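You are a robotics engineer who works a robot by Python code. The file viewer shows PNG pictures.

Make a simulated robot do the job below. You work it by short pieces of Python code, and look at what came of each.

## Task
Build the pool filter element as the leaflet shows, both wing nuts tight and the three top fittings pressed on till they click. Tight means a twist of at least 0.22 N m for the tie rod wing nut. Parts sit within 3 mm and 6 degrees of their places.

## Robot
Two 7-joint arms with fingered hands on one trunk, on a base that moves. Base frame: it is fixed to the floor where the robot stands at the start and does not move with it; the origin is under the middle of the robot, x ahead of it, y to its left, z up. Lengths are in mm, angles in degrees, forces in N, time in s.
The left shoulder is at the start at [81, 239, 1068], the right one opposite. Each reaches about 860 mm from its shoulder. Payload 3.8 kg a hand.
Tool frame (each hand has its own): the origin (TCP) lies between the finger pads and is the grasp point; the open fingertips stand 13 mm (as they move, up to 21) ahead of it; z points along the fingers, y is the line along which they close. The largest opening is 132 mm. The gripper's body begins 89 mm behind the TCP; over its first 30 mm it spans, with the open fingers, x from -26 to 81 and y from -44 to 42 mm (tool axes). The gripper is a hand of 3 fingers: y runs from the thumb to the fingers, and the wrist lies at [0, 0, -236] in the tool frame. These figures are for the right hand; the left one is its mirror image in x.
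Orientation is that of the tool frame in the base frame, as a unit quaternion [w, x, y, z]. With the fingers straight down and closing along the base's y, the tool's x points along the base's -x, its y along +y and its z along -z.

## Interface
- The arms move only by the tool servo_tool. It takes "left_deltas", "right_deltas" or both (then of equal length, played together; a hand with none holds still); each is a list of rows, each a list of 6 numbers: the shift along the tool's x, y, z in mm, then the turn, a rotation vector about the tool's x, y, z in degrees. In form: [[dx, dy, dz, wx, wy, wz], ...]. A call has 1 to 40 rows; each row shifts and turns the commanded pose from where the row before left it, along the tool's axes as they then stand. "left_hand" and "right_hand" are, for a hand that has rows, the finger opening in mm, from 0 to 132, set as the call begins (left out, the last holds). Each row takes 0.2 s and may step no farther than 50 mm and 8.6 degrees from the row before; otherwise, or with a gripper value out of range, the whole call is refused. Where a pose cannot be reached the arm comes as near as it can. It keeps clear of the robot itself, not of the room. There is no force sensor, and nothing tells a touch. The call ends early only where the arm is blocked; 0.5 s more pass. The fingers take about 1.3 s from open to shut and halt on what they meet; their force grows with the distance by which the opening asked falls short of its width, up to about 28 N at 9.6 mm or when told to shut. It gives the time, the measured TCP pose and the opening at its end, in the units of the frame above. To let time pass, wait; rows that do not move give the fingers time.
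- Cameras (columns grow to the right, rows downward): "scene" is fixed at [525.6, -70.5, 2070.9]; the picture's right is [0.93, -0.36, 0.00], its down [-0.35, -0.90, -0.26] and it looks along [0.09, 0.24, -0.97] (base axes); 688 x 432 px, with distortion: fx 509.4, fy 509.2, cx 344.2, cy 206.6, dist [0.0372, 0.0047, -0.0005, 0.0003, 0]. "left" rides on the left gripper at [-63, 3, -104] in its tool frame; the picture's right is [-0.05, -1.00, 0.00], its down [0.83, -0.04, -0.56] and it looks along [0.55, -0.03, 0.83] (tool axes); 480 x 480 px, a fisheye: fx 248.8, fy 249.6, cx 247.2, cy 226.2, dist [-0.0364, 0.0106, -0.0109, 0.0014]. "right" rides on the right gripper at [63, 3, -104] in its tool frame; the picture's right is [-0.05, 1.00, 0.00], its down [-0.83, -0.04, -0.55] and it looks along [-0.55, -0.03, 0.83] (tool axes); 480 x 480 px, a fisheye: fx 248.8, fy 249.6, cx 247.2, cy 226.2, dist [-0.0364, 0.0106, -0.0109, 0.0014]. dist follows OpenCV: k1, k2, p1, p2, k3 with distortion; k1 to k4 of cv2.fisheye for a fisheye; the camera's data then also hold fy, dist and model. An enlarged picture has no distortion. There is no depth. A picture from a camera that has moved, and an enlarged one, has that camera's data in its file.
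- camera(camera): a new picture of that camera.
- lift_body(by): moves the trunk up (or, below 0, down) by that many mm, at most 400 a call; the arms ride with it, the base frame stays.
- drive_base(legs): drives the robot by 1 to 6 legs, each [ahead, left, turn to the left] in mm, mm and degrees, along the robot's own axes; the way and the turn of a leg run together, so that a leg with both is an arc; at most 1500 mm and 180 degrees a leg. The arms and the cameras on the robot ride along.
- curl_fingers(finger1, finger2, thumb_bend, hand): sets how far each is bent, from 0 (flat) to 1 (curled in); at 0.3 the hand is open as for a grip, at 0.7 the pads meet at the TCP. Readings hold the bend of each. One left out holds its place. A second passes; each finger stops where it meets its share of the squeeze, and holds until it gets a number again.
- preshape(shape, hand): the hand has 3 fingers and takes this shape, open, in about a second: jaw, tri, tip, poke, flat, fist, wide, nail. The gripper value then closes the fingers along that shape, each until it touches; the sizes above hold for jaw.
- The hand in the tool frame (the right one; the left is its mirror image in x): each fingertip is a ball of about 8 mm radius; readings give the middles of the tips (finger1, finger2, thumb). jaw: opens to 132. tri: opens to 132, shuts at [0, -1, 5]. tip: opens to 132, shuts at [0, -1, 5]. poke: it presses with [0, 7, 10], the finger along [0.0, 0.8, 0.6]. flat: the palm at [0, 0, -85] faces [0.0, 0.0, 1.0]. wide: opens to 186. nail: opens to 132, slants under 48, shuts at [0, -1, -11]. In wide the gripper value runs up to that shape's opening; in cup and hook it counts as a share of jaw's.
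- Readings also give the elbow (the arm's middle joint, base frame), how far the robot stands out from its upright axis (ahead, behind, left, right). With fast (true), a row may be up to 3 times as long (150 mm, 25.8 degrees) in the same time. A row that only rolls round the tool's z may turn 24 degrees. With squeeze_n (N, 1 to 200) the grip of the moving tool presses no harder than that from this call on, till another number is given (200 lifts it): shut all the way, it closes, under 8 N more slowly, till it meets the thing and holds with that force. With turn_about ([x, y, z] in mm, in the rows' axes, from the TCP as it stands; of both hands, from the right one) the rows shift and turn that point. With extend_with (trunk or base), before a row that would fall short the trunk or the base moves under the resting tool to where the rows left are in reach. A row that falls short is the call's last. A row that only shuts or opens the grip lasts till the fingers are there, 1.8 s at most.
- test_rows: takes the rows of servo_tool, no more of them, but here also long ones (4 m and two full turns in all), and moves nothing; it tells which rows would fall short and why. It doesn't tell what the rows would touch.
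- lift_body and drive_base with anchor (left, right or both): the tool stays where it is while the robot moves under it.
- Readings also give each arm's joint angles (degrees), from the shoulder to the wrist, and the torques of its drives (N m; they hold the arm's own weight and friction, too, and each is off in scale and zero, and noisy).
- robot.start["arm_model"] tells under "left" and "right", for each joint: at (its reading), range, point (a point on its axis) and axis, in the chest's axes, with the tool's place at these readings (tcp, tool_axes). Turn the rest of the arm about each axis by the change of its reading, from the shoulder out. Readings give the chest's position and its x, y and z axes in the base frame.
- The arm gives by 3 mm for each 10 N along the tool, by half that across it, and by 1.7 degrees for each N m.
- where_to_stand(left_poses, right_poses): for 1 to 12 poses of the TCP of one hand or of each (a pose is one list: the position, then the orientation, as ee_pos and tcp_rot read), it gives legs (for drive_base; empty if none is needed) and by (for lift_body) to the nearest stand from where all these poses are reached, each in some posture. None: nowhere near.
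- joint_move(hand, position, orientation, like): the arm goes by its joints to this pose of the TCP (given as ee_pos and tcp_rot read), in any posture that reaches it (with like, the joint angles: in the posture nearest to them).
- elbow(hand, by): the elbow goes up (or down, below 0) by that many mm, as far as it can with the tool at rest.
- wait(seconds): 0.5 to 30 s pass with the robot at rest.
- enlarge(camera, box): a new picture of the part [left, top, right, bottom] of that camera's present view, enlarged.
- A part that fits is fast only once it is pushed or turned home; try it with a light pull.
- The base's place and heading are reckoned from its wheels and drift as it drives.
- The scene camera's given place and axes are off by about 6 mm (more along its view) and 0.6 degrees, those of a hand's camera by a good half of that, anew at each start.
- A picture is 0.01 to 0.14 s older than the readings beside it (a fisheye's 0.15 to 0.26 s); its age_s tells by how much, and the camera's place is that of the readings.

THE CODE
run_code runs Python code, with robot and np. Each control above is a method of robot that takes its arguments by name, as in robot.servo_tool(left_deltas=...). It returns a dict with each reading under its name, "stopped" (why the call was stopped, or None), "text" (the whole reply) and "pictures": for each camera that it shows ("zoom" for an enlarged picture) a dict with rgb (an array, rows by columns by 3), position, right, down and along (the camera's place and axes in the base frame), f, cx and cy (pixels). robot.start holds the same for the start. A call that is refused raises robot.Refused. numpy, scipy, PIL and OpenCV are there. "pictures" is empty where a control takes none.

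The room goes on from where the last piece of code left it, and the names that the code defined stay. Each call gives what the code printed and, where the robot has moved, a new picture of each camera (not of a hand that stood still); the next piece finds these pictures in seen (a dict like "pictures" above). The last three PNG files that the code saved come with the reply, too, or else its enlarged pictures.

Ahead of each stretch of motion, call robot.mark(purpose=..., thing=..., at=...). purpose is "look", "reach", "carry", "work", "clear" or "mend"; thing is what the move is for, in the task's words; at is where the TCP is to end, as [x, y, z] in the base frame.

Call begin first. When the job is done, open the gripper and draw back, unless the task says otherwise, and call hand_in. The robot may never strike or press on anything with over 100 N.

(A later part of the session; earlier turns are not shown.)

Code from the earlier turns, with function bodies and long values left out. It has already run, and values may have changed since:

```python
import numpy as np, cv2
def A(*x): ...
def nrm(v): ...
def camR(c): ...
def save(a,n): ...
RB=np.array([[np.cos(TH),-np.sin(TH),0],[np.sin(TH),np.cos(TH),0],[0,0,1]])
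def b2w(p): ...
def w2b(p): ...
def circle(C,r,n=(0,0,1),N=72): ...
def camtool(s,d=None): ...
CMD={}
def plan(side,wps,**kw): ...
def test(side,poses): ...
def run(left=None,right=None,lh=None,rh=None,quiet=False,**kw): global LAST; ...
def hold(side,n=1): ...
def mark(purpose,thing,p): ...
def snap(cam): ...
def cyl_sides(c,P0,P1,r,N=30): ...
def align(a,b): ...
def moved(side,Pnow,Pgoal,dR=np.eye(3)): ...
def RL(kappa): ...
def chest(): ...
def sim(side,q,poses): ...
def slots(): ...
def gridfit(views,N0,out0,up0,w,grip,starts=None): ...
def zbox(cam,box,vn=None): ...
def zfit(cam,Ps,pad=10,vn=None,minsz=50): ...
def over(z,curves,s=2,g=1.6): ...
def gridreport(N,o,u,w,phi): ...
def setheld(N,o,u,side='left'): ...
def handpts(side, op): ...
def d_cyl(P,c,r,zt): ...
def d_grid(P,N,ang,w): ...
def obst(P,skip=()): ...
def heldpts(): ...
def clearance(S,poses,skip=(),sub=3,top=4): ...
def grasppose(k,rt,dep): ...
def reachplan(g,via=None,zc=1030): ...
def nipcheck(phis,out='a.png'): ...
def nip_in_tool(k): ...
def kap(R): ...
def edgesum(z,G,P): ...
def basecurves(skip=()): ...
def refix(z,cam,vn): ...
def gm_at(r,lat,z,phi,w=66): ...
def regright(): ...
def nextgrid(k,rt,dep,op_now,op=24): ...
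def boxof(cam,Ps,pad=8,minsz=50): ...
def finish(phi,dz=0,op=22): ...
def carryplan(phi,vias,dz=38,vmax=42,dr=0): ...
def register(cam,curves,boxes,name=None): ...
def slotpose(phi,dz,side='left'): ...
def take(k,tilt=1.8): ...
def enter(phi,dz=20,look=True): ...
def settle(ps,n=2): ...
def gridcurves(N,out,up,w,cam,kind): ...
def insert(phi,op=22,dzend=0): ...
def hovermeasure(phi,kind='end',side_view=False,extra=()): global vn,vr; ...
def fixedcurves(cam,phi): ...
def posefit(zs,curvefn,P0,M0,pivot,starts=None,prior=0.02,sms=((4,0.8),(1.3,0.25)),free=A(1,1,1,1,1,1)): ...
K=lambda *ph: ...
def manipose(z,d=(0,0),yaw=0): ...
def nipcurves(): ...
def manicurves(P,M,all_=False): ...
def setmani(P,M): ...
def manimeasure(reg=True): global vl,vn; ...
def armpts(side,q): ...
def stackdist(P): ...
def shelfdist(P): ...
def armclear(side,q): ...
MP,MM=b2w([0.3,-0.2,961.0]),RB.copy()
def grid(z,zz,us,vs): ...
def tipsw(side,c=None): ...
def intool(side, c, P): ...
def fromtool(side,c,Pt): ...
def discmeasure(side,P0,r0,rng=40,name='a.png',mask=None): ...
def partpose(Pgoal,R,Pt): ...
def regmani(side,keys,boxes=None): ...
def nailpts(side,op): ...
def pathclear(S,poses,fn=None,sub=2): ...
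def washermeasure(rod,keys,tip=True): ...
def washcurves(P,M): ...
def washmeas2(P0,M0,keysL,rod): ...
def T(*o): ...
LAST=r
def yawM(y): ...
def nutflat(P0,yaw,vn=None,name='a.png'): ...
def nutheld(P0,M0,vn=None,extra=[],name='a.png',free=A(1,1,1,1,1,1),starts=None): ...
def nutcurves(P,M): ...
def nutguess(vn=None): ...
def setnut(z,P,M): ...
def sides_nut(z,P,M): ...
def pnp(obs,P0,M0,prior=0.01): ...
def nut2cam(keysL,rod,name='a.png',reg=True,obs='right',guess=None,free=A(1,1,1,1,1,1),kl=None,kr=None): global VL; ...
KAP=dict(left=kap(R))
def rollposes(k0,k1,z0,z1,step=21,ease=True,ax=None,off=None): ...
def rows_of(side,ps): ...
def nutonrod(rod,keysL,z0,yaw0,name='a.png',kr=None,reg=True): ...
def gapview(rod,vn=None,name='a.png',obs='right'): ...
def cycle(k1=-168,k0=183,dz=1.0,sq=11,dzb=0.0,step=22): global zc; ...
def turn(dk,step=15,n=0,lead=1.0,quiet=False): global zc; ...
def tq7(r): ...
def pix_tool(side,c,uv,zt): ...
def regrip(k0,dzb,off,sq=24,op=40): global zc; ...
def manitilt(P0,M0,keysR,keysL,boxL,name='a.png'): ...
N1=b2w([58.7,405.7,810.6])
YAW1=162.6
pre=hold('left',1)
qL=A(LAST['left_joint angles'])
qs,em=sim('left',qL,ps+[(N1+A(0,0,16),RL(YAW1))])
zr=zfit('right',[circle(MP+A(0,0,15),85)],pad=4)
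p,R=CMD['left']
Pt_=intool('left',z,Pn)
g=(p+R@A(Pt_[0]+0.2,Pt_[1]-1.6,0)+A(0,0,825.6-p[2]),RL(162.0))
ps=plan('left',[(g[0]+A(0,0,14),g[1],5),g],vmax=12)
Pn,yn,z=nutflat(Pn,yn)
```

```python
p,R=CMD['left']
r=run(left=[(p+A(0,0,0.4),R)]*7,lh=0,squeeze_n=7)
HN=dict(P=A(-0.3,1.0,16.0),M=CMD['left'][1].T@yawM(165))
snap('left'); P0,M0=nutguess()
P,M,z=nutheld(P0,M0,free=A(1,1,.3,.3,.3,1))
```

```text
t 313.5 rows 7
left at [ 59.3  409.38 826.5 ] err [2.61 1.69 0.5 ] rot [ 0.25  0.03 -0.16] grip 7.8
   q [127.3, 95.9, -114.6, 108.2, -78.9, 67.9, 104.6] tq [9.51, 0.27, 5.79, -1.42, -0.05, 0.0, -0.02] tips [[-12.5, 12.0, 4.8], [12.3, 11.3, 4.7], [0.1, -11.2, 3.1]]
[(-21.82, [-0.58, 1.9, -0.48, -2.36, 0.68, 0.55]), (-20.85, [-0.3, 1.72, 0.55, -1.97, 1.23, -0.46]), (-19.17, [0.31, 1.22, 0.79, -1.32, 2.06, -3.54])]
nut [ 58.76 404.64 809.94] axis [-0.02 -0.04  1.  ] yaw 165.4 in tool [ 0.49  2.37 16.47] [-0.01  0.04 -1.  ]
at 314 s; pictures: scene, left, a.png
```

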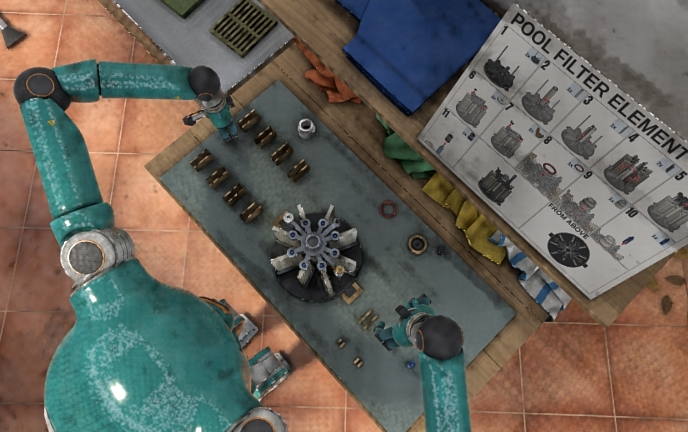

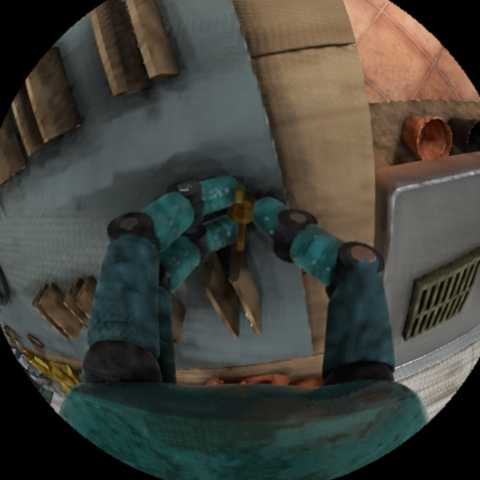

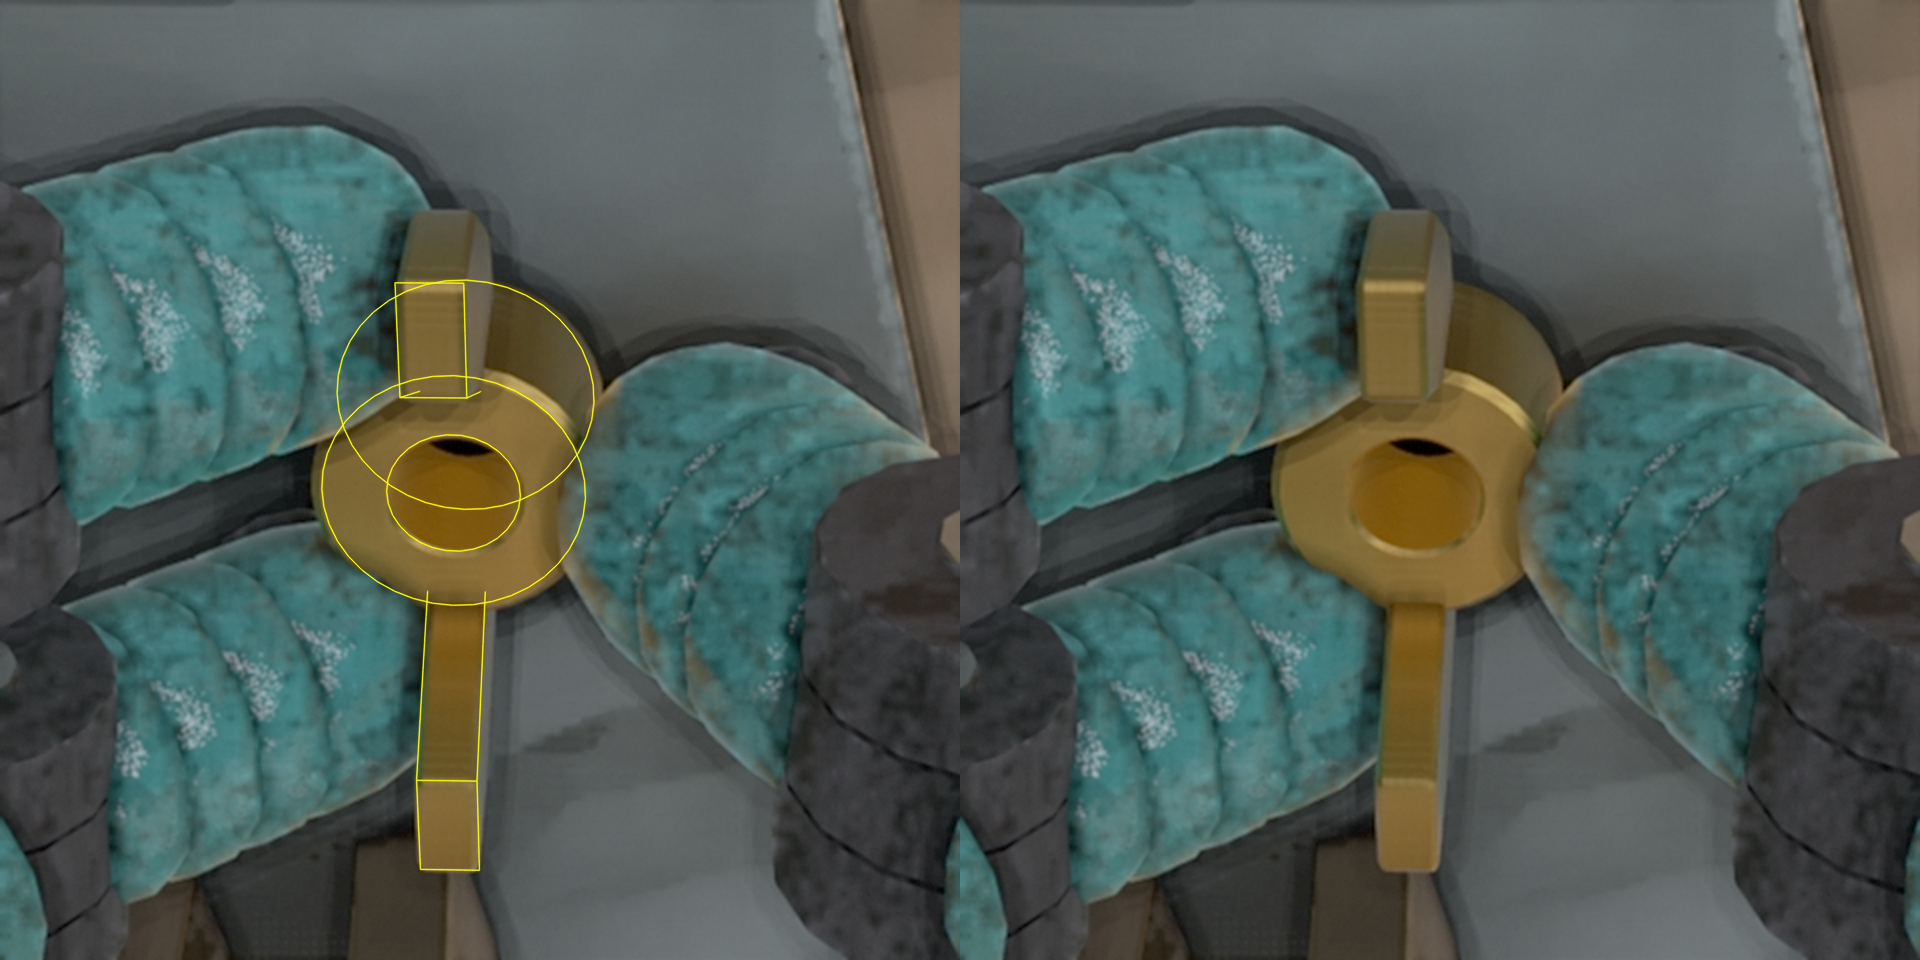

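```python
p,R=CMD['left']
RODL=b2w([-0.3,79.8,993.35])
mark('carry','wing nut',RODL+A(0,0,6))
ps=[(p+A(0,0,d),R) for d in (4,12,22,34,46)]
r=run(left=ps)
HN.update(P=A(0,2.0,15.9),M=camtool('left')[1]@camR(z).T@M)
snap('left'); P0,M0=nutguess()
P,M,z=nutheld(P0,M0,free=A(1,1,.1,.5,.5,1))
```

```text
t 315.0 rows 5
left at [ 59.11 408.92 872.3 ] err [2.42 1.23 0.3 ] rot [ 0.25  0.03 -0.16] grip 7.3
   q [132.8, 97.7, -113.6, 108.1, -76.4, 74.5, 103.7] tq [9.26, -1.28, 6.1, -1.79, -0.08, 0.05, 0.01] tips [[-12.5, 12.0, 4.8], [12.3, 11.3, 4.7], [-0.6, -10.7, 4.5]]
[(-21.11, [-0.18, 0.28, -0.01, -1.55, -1.59, 1.62]), (-21.09, [-0.11, 0.27, 0.2, -1.07, -1.14, 1.5]), (-21.08, [-0.11, 0.28, 0.05, -1.03, -1.41, 1.52])]
nut [ 57.73 405.41 855.71] axis [-0.   -0.07  1.  ] yaw 167.2 in tool [-0.16  1.97 15.9 ] [ 0.02  0.07 -1.  ]
at 315 s; pictures: scene, left, a.png
```

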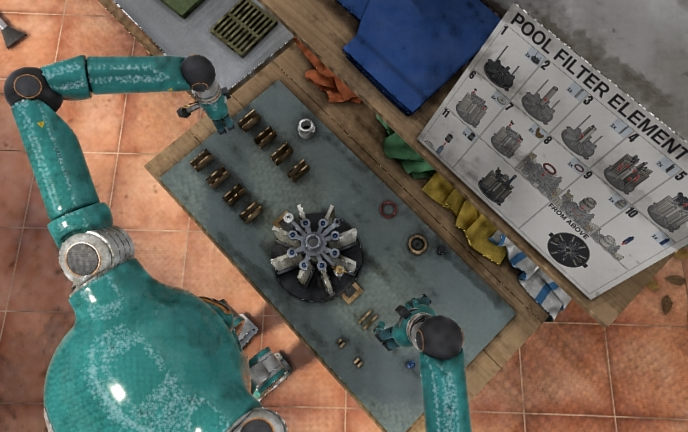

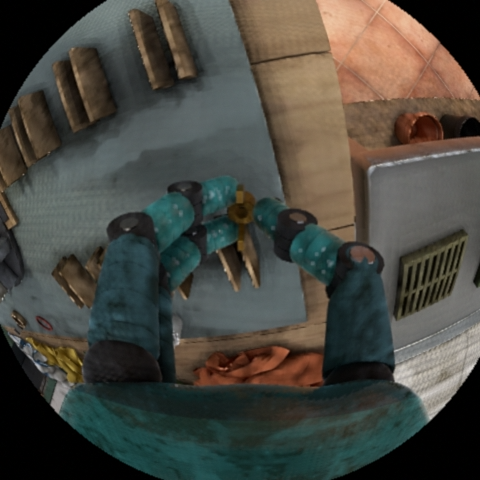

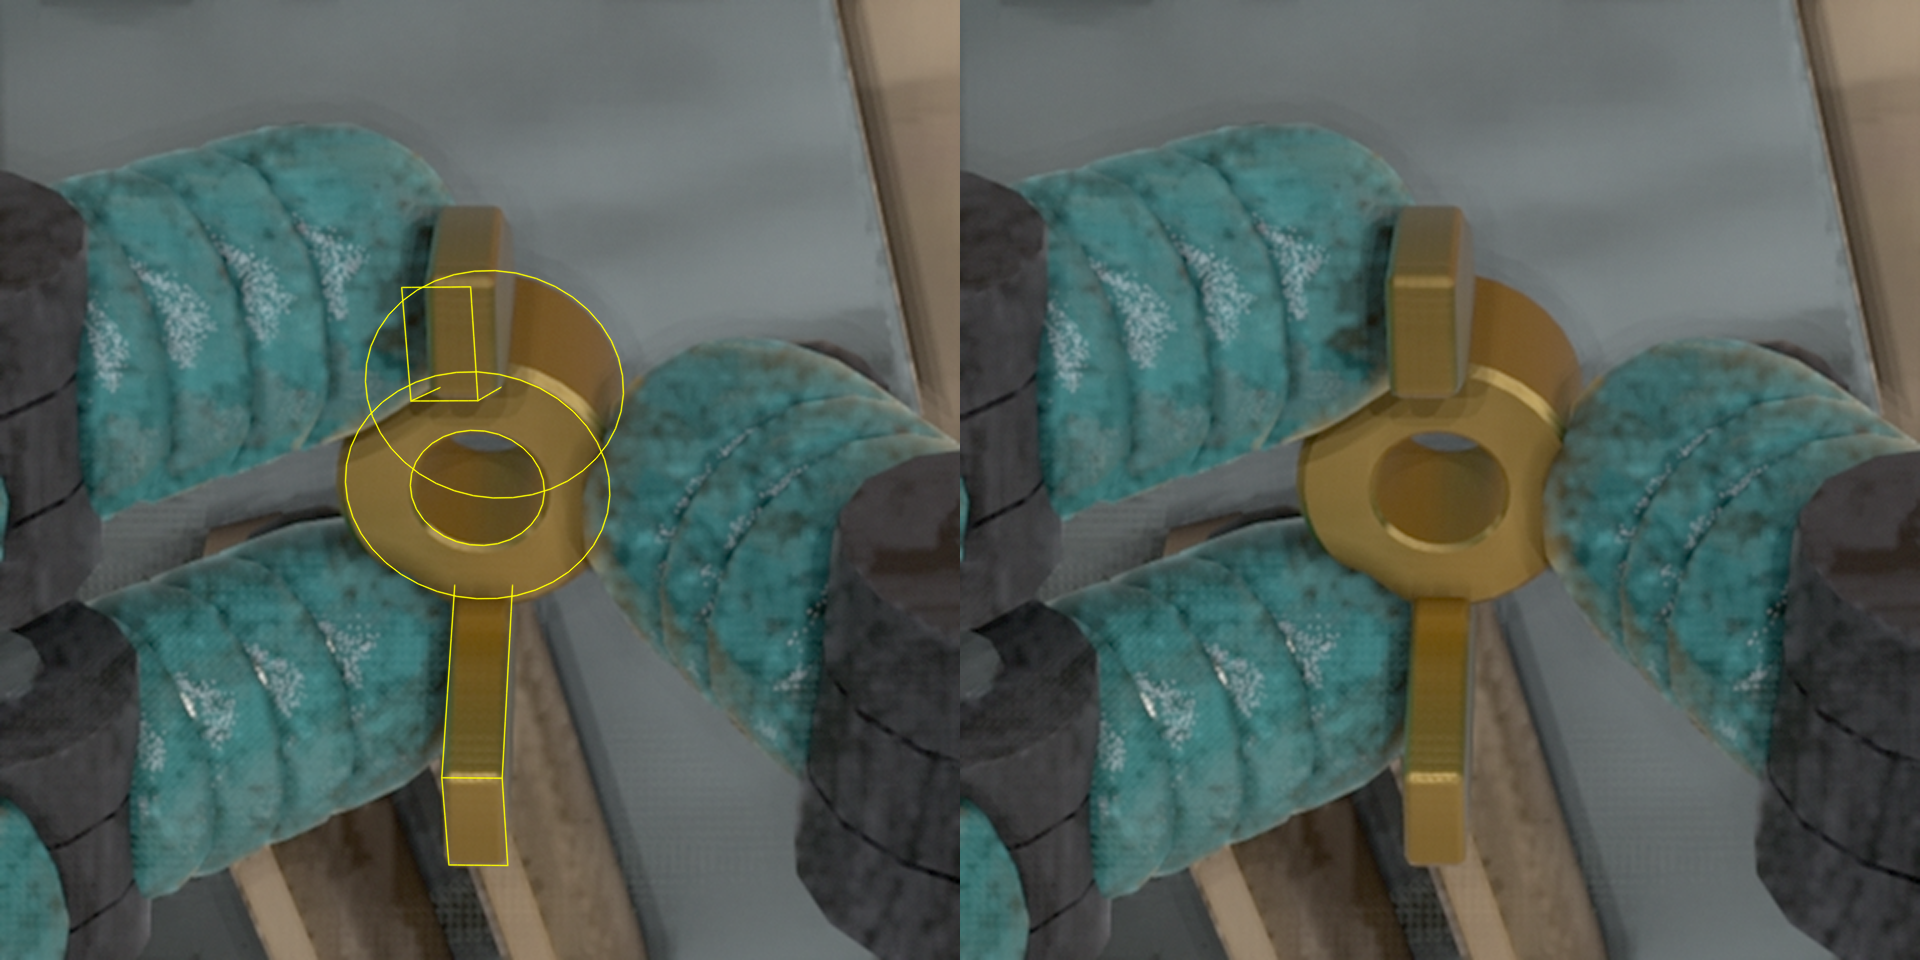

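```python
k=2
ob=[(z,(16.8,0,21.4),(463/k,277/k)),(z,(11,0,21.4),(466/k,395/k)),(z,(-11,0,21.4),(473/k,777/k)),(z,(-16.8,0,21.4),(477/k,863/k)),(z,(0,0,11.1),(480/k,490/k)),(z,(-6.2,0,11.1),(481/k,600/k))]
P,M=pnp(ob,P0,M0,prior=0.5); setnut(z,P,M); print(HN)
R1=RL(176)
g=partpose(RODL+A(0,0,22),R1,HN['P'])
ps=plan('left',[(b2w([50,370,985]),RL(165),50),(b2w([12,150,1038]),RL(173),40),g],vmax=30)
qL=A(LAST['left_joint angles']); qs,em=sim('left',qL,ps); print(len(ps),qs[:,1].max(),qs[-1].round(),em)
S=np.vstack([handpts('left',8),[[0,0,10,8]]]); cl=pathclear(S,ps); print(cl)
assert min(c[0] for c in cl)>5 and qs[:,1].max()<102
r=run(left=settle(ps,3))
KL=K(112.5,157.5,-157.5,-112.5)+[('no',0),('ni',0)]
VL,zs=regmani('left',KL)
P0,M0=nutguess(VL)
z=zfit('left',[circle(P0+A(0,0,18),19),circle(A(RODL[0],RODL[1],979),11)],pad=2,vn=VL)
snap('right'); zr=zfit('right',[circle(RODL+A(0,0,25),30)],pad=2)
cs=list(nutcurves(P0,M0).values())+[(circle(RODL,2),(255,0,255)),(circle(A(RODL[0],RODL[1],979.1),10.9),(255,0,255))]+[(s_,(255,0,255)) for s_ in cyl_sides(z,RODL-A(0,0,1.5),RODL-A(0,0,14),2.95)]
print(w2b(P0),RB.T@M0[:,2])
save(np.vstack([np.hstack([over(z,[],1.6,1.5),over(zr,[],1.6,1.5)]),np.hstack([over(z,cs,1.6,1.5),over(zr,cs,1.6,1.5)])]),'a.png')
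```

```text
res [ 0.1  0.8 -0.2 -1.1  0.5 -0.3 -0.5  1.6 -0.2  1.8  0.3 -2.9]
{'P': array([ 1.78,  2.19, 17.61]), 'M': array([[-1.  ,  0.05, -0.03],
       [ 0.05,  1.  ,  0.03],
       [ 0.03,  0.03, -1.  ]])}
16 98.36908723057758 [155.  59. -99. 111. -53.  82. 162.] 0.0024477127882693408
[(255, 157), (246, 145), (238, 136), (229, 133), (215, 134), (195, 138), (173, 143), (150, 147), (128, 152), (106, 157), (84, 161), (65, 166), (46, 171), (29, 176), (22, 180), (21, 182)]
t 318.8 rows 19
left at [  -2.05   83.21 1032.3 ] err [-0.13  1.1  -0.66] rot [ 0.14  0.09 -0.34] grip 7.3
   q [155.3, 59.1, -98.9, 110.3, -52.6, 81.8, 161.2] tq [11.94, 2.05, 5.15, -3.34, -0.04, -0.08, -0.06] tips [[-12.5, 12.0, 4.8], [12.3, 11.3, 4.7], [-0.6, -10.7, 4.5]]
vn [-1.76  1.22  0.56 -0.04 -0.07  0.04] shift [ 1.28 -1.79  0.21] -28.325371374905853 -13.314634343811786
[   0.14   78.75 1014.44] [-0.03 -0.03  1.  ]
at 319 s; pictures: scene, left, a.png
```

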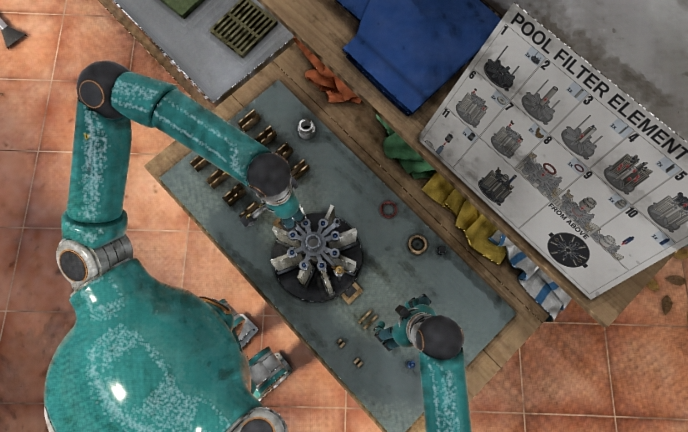

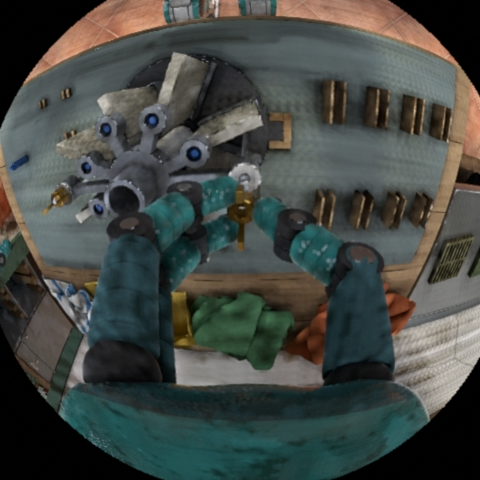

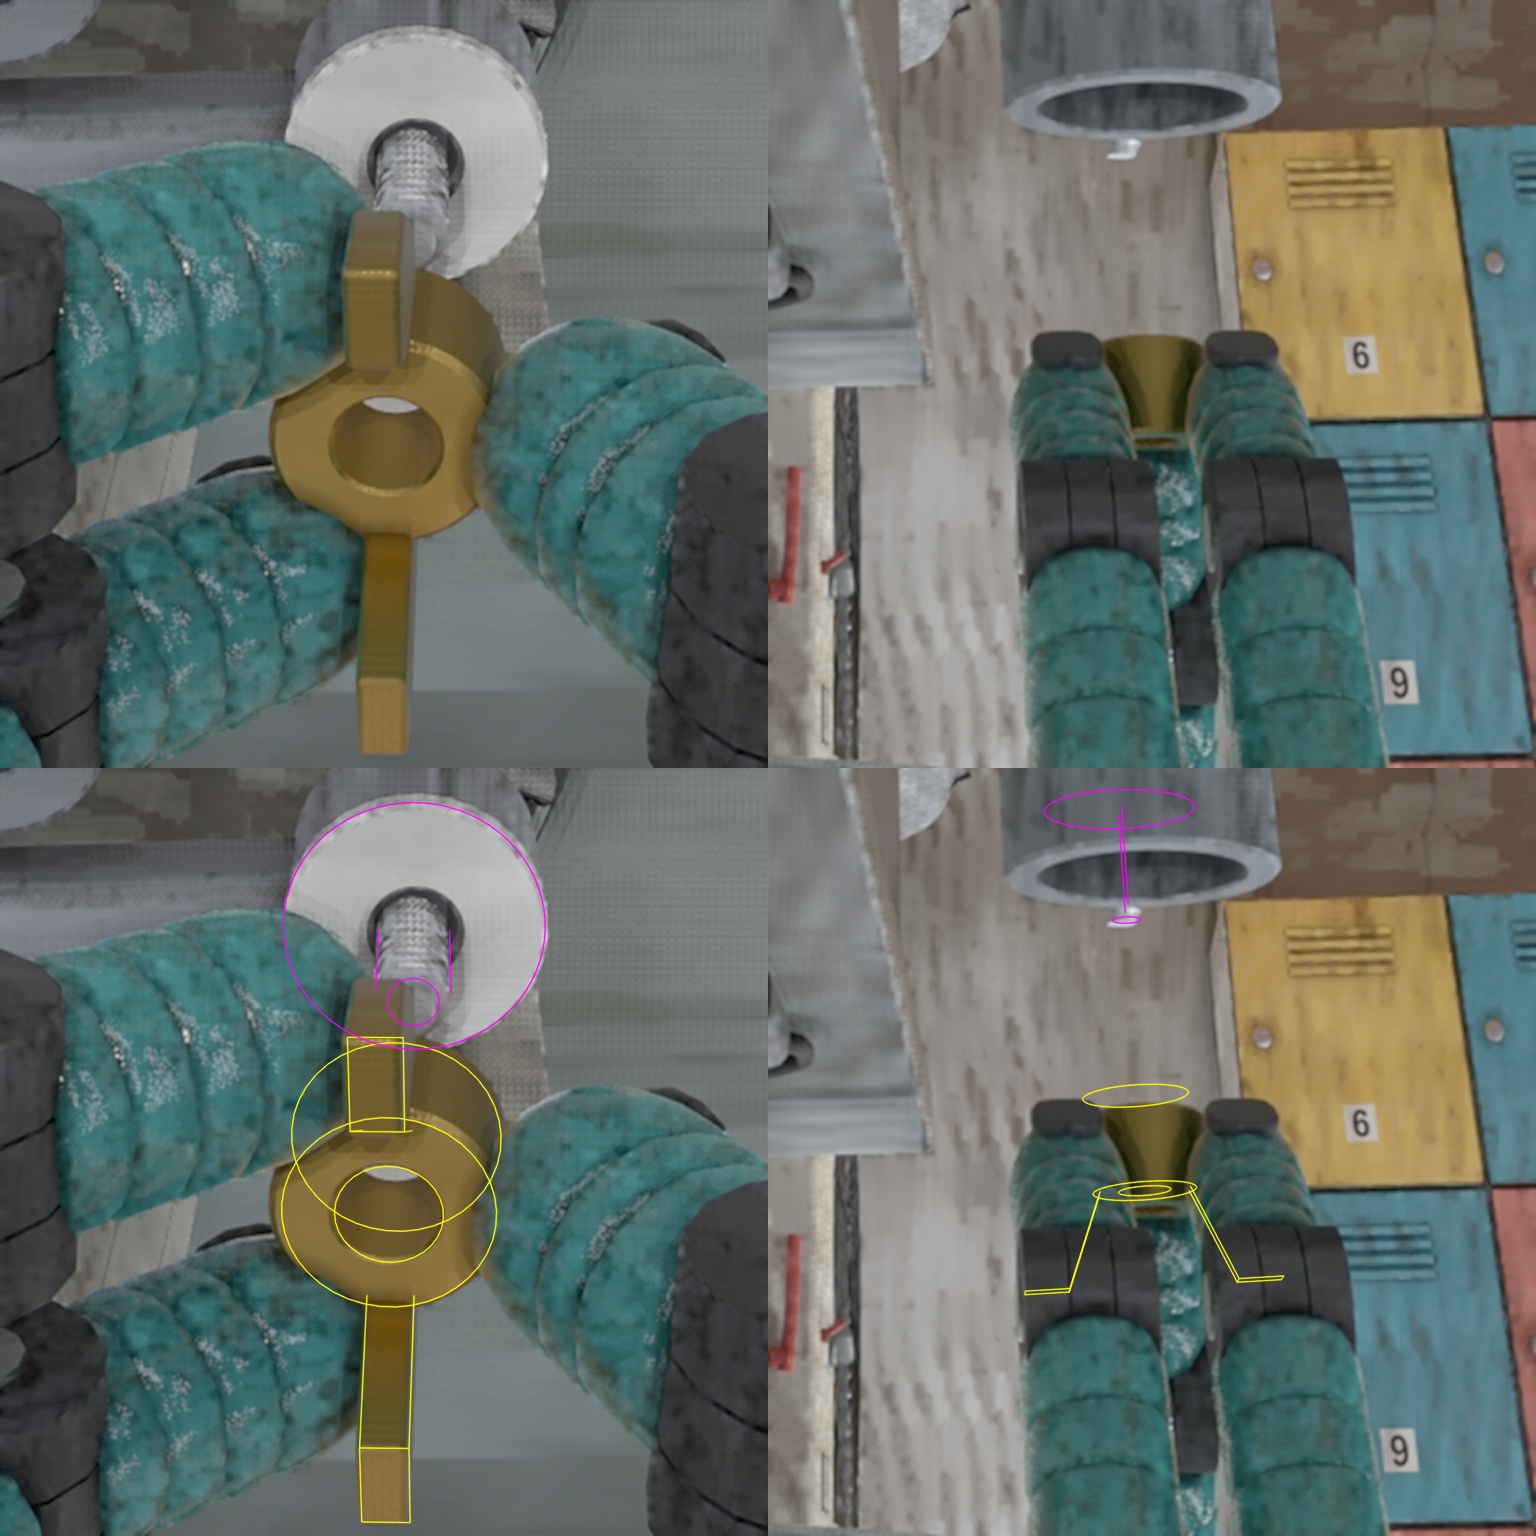

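```python
HN['P']=A(-0.4,2.1,15.5)
Pnow=b2w([-0.3-2.6,78.7,1016.6])
dR=align(nrm(RB@A(0,-0.02,1)),A(0,0,1))
g=moved('left',Pnow,RODL+A(0,0,2.5),dR)
ps=plan('left',[(g[0]+A(0,0,6),g[1],3),g],vmax=8)
r=run(left=settle(ps,3))
def viewL(name='a.png'):
    global VL
    VL,zs=regmani('left',KL)
    P0,M0=nutguess(VL)
    z=zfit('left',[circle(P0+A(0,0,18),19),circle(A(RODL[0],RODL[1],979),11)],pad=2,vn=VL)
    snap('right'); zr=zfit('right',[circle(RODL+A(0,0,8),18)],pad=2,minsz=30)
    cs=list(nutcurves(P0,M0).values())+[(circle(RODL,2),(255,0,255)),(circle(A(RODL[0],RODL[1],979.1),10.9),(255,0,255))]+[(s_,(255,0,255)) for s_ in cyl_sides(z,RODL-A(0,0,1.5),RODL-A(0,0,14),2.95)]
    print(w2b(P0),RB.T@M0[:,2])
    save(np.vstack([np.hstack([over(z,[],1.6,1.5),over(zr,[],1.6,1.5)]),np.hstack([over(z,cs,1.6,1.5),over(zr,cs,1.6,1.5)])]),name)
    return z,zr
z,zr=viewL()
```

```text
t 320.3 rows 7
left at [   0.64   84.49 1011.7 ] err [-0.04  0.96 -0.44] rot [ 0.29 -0.16 -0.45] grip 7.3
   q [153.3, 59.8, -99.7, 112.5, -54.9, 78.8, 161.7] tq [12.74, 1.1, 5.2, -3.53, -0.03, -0.01, -0.01] tips [[-12.5, 12.0, 4.8], [12.3, 11.3, 4.7], [-0.6, -10.7, 4.5]]
vn [ 0.39 -0.55 -0.16 -0.   -0.03  0.14] shift [-0.54  0.4  -0.18] -27.609044208263352 -17.411387114228848
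[  0.74  81.04 996.55] [-0.04 -0.01  1.  ]
at 320 s; pictures: scene, left, a.png
```

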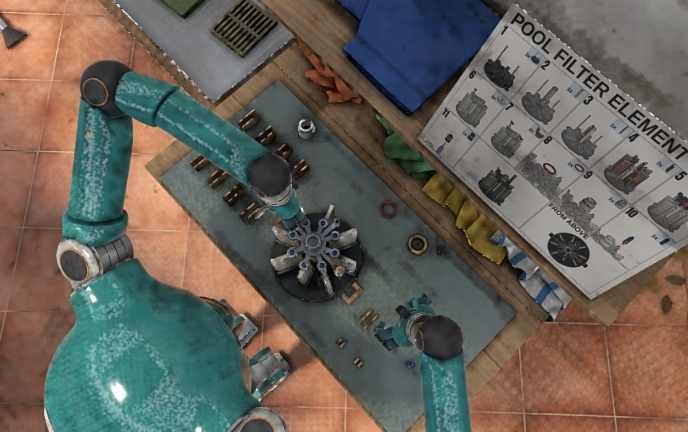

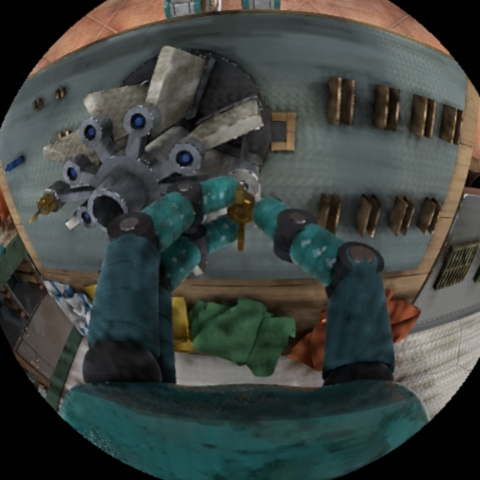

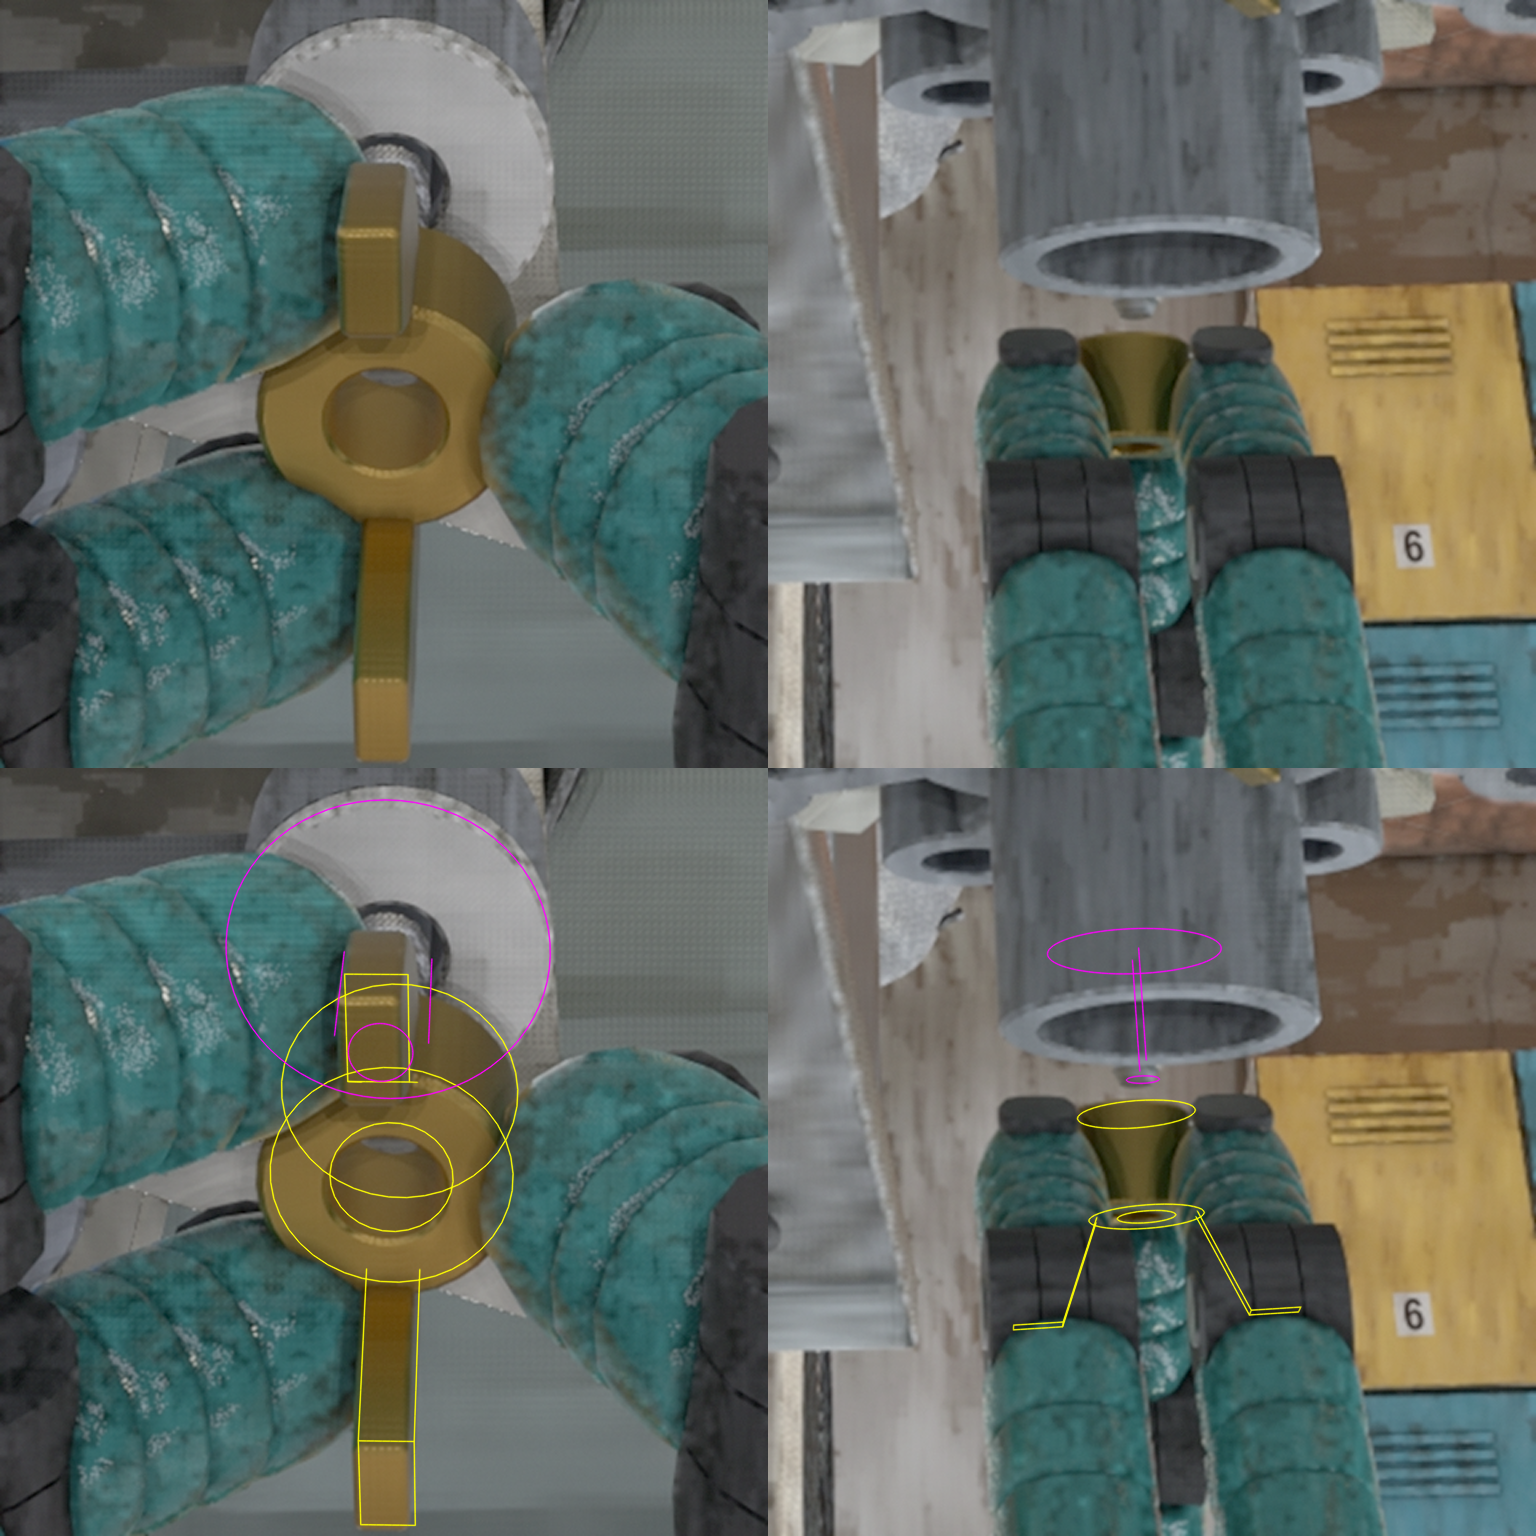

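```python
p,R=CMD['left']
p1=p+RB@A(-0.4,-0.3,0)
ps=[(p1+A(0,0,-d),R) for d in (2,4.5,7,9.5,11.5,12.6)]
r=run(left=settle(ps,2))
z,zr=viewL()
```

```text
t 322.0 rows 8
left at [  0.    83.99 998.  ] err [-0.28  0.76 -1.54] rot [ 0.26 -0.27 -0.45] grip 7.3
   q [152.3, 59.6, -100.2, 113.7, -56.2, 77.2, 162.6] tq [12.73, 2.19, 5.08, -3.59, -0.3, -0.01, -0.01] tips [[-12.5, 12.0, 4.8], [12.3, 11.3, 4.7], [-0.6, -10.7, 4.5]]
vn [ 0.11  0.74 -0.11 -0.02 -0.06  0.06] shift [0.56 0.1  0.51] -29.06770227892309 -21.54594575241858
[ -0.14  80.01 983.49] [-0.04 -0.01  1.  ]
at 322 s; pictures: scene, left, a.png
```

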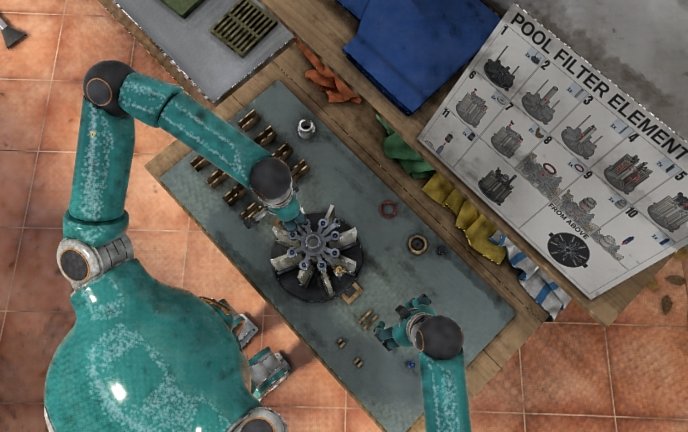

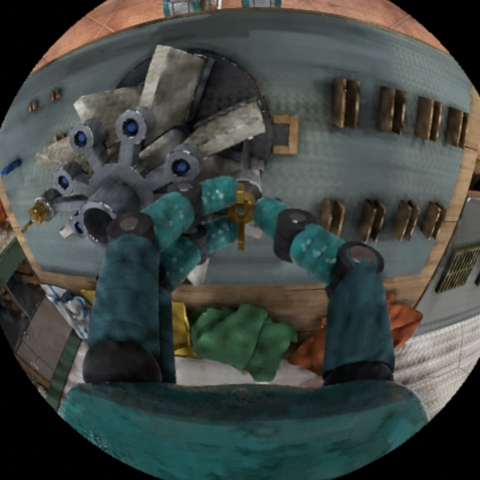

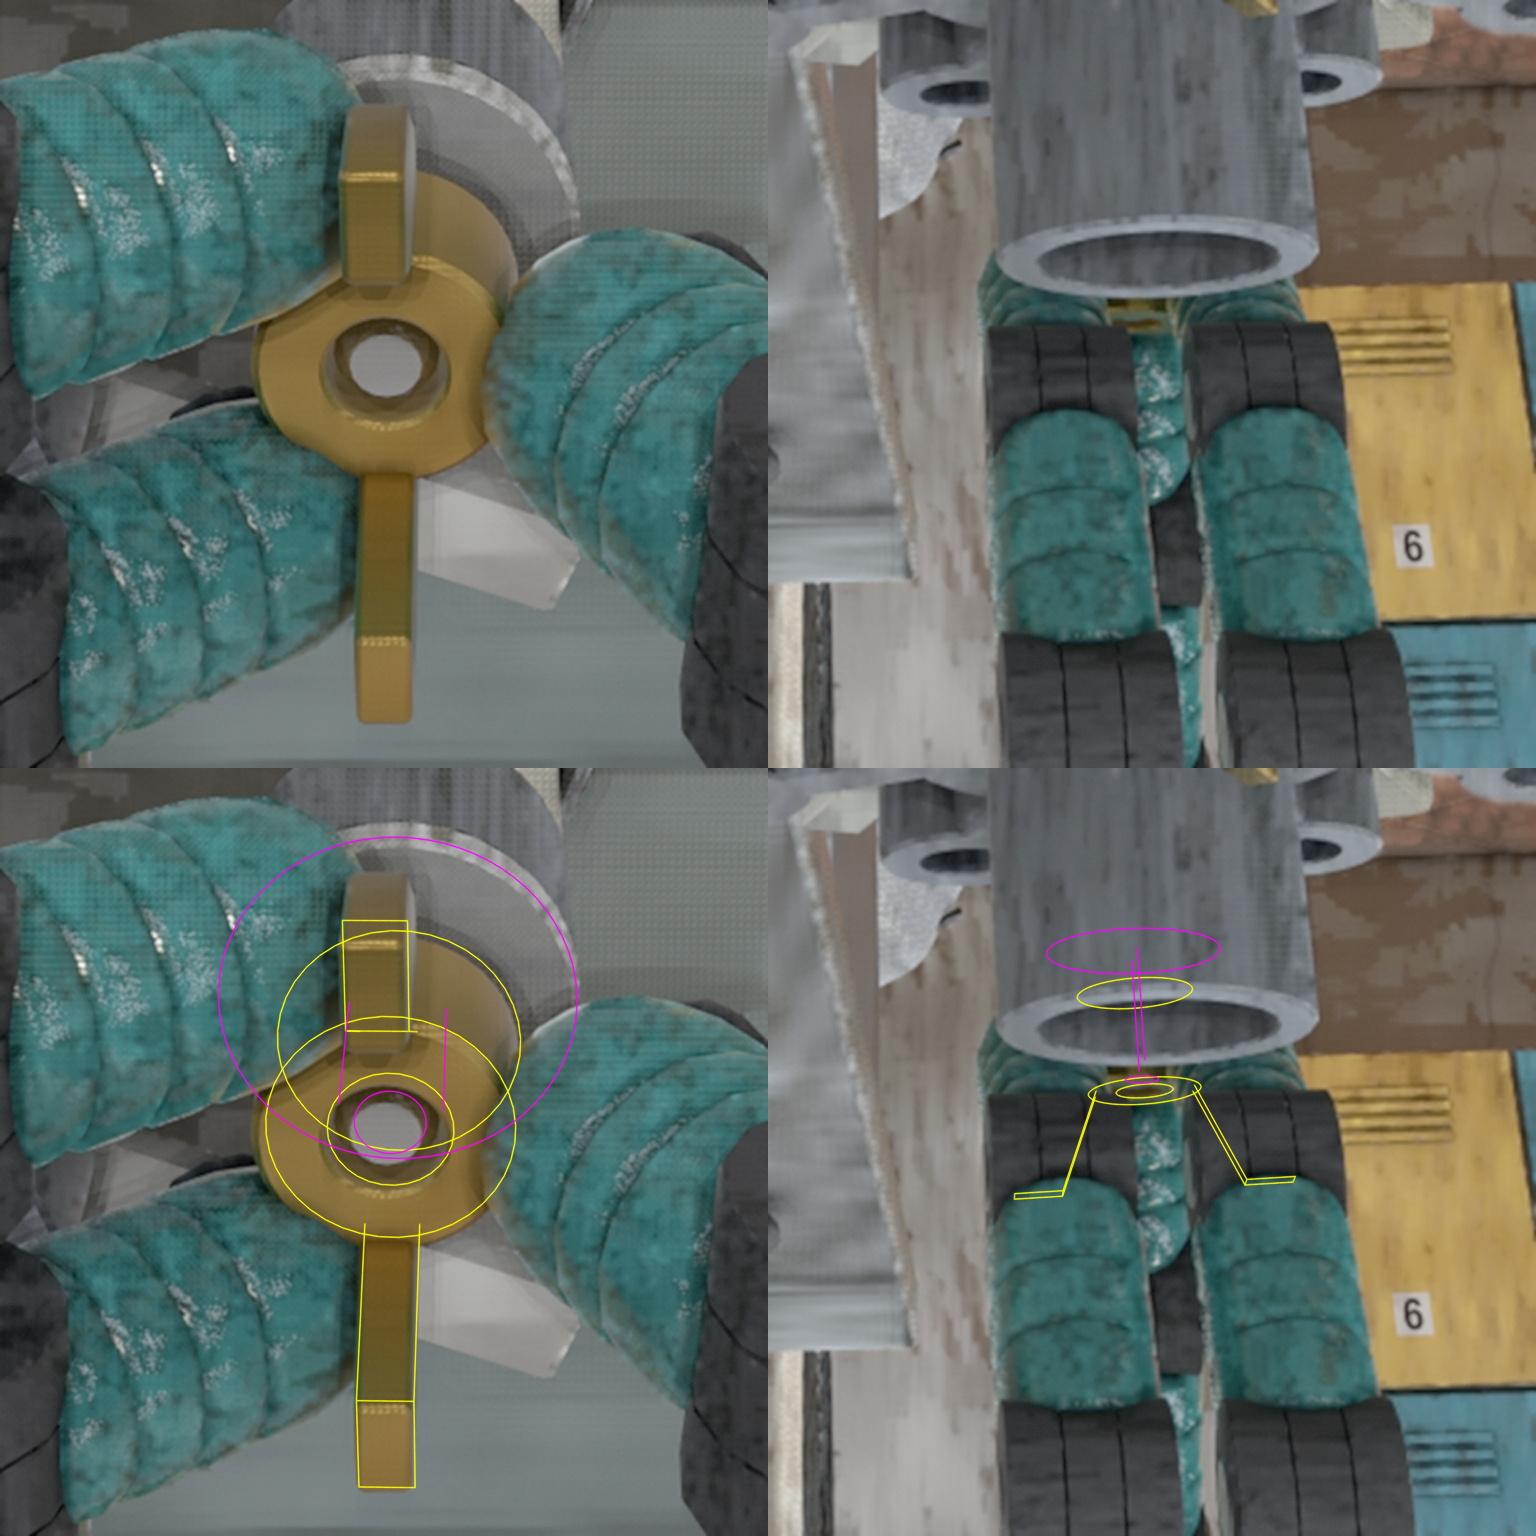

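```python
p,R=CMD['left']; AX=p+R@HN['P']; print('axis cmd',w2b(AX),kap(R))
HN['P']=A(-0.4,1.7,16.5)
AX=b2w([0.2,80.2,0]); zc=p[2]-16.5-0.9
k0=kap(R); KAP['left']=k0
first=[(A(AX[0],AX[1],zc)-RL(k0-4)@HN['P'],RL(k0-4))]
ps=first+rollposes(k0-4,-168,zc,zc-0.95,step=21)
print(np.round(rows_of('left',ps),2)[:5])
qL=A(LAST['left_joint angles']); qs,em=sim('left',qL,ps); print(len(ps),qs[-1].round(),em)
```

```text
axis cmd [ -0.27  80.85 984.08] 176.00079716476495
[[ 0.65  1.34  0.93  1.14 -0.12  4.  ]
 [ 0.21  0.07  0.02  0.    0.    7.35]
 [ 0.45  0.17  0.04  0.    0.   15.74]
 [ 0.58  0.26  0.06  0.    0.   20.99]
 [ 0.58  0.26  0.06  0.    0.   20.99]]
19 [ 118.   52.  -55.  113.  -73.  107. -167.] 0.09147615201844371
at 322 s; pictures: none, as the robot has not moved
```

```python
HN['P']=A(-0.4,1.9,16.5); AX=b2w([-0.1,80.7,0])
first=[(A(AX[0],AX[1],zc)-RL(k0-4)@HN['P'],RL(k0-4))]
ps=first+rollposes(k0-4,-166,zc,zc-0.95,step=21)
mark('work','wing nut',ps[-1][0])
r=run(left=settle(ps,1),lh=0,squeeze_n=10); KAP['left']=-166; zc-=0.95
def lview(name='a.png'):
    snap('left'); z=zbox('left',[200,170,295,265]); snap('right'); zr=zfit('right',[circle(MP+A(0,0,15),85)],pad=4)
    save(np.hstack([over(z,[],2,1.5),over(zr,list(manicurves(MP,MM).values()),2,1.6)]),name); return z,zr
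z,zr=lview()
```

```text
t 326.5 rows 20
left at [ -0.25  84.96 997.3 ] err [-0.08  2.32 -0.39] rot [-0.24 -0.21 -0.07] grip 6.7
   q [120.7, 54.1, -59.2, 113.3, -71.4, 103.3, -166.3] tq [13.76, 2.47, 5.11, -1.36, 0.08, -0.26, 0.0] tips [[-12.5, 12.0, 4.8], [12.1, 9.8, 3.1], [-0.4, -10.7, 2.8]]
at 326 s; pictures: scene, left, a.png
```

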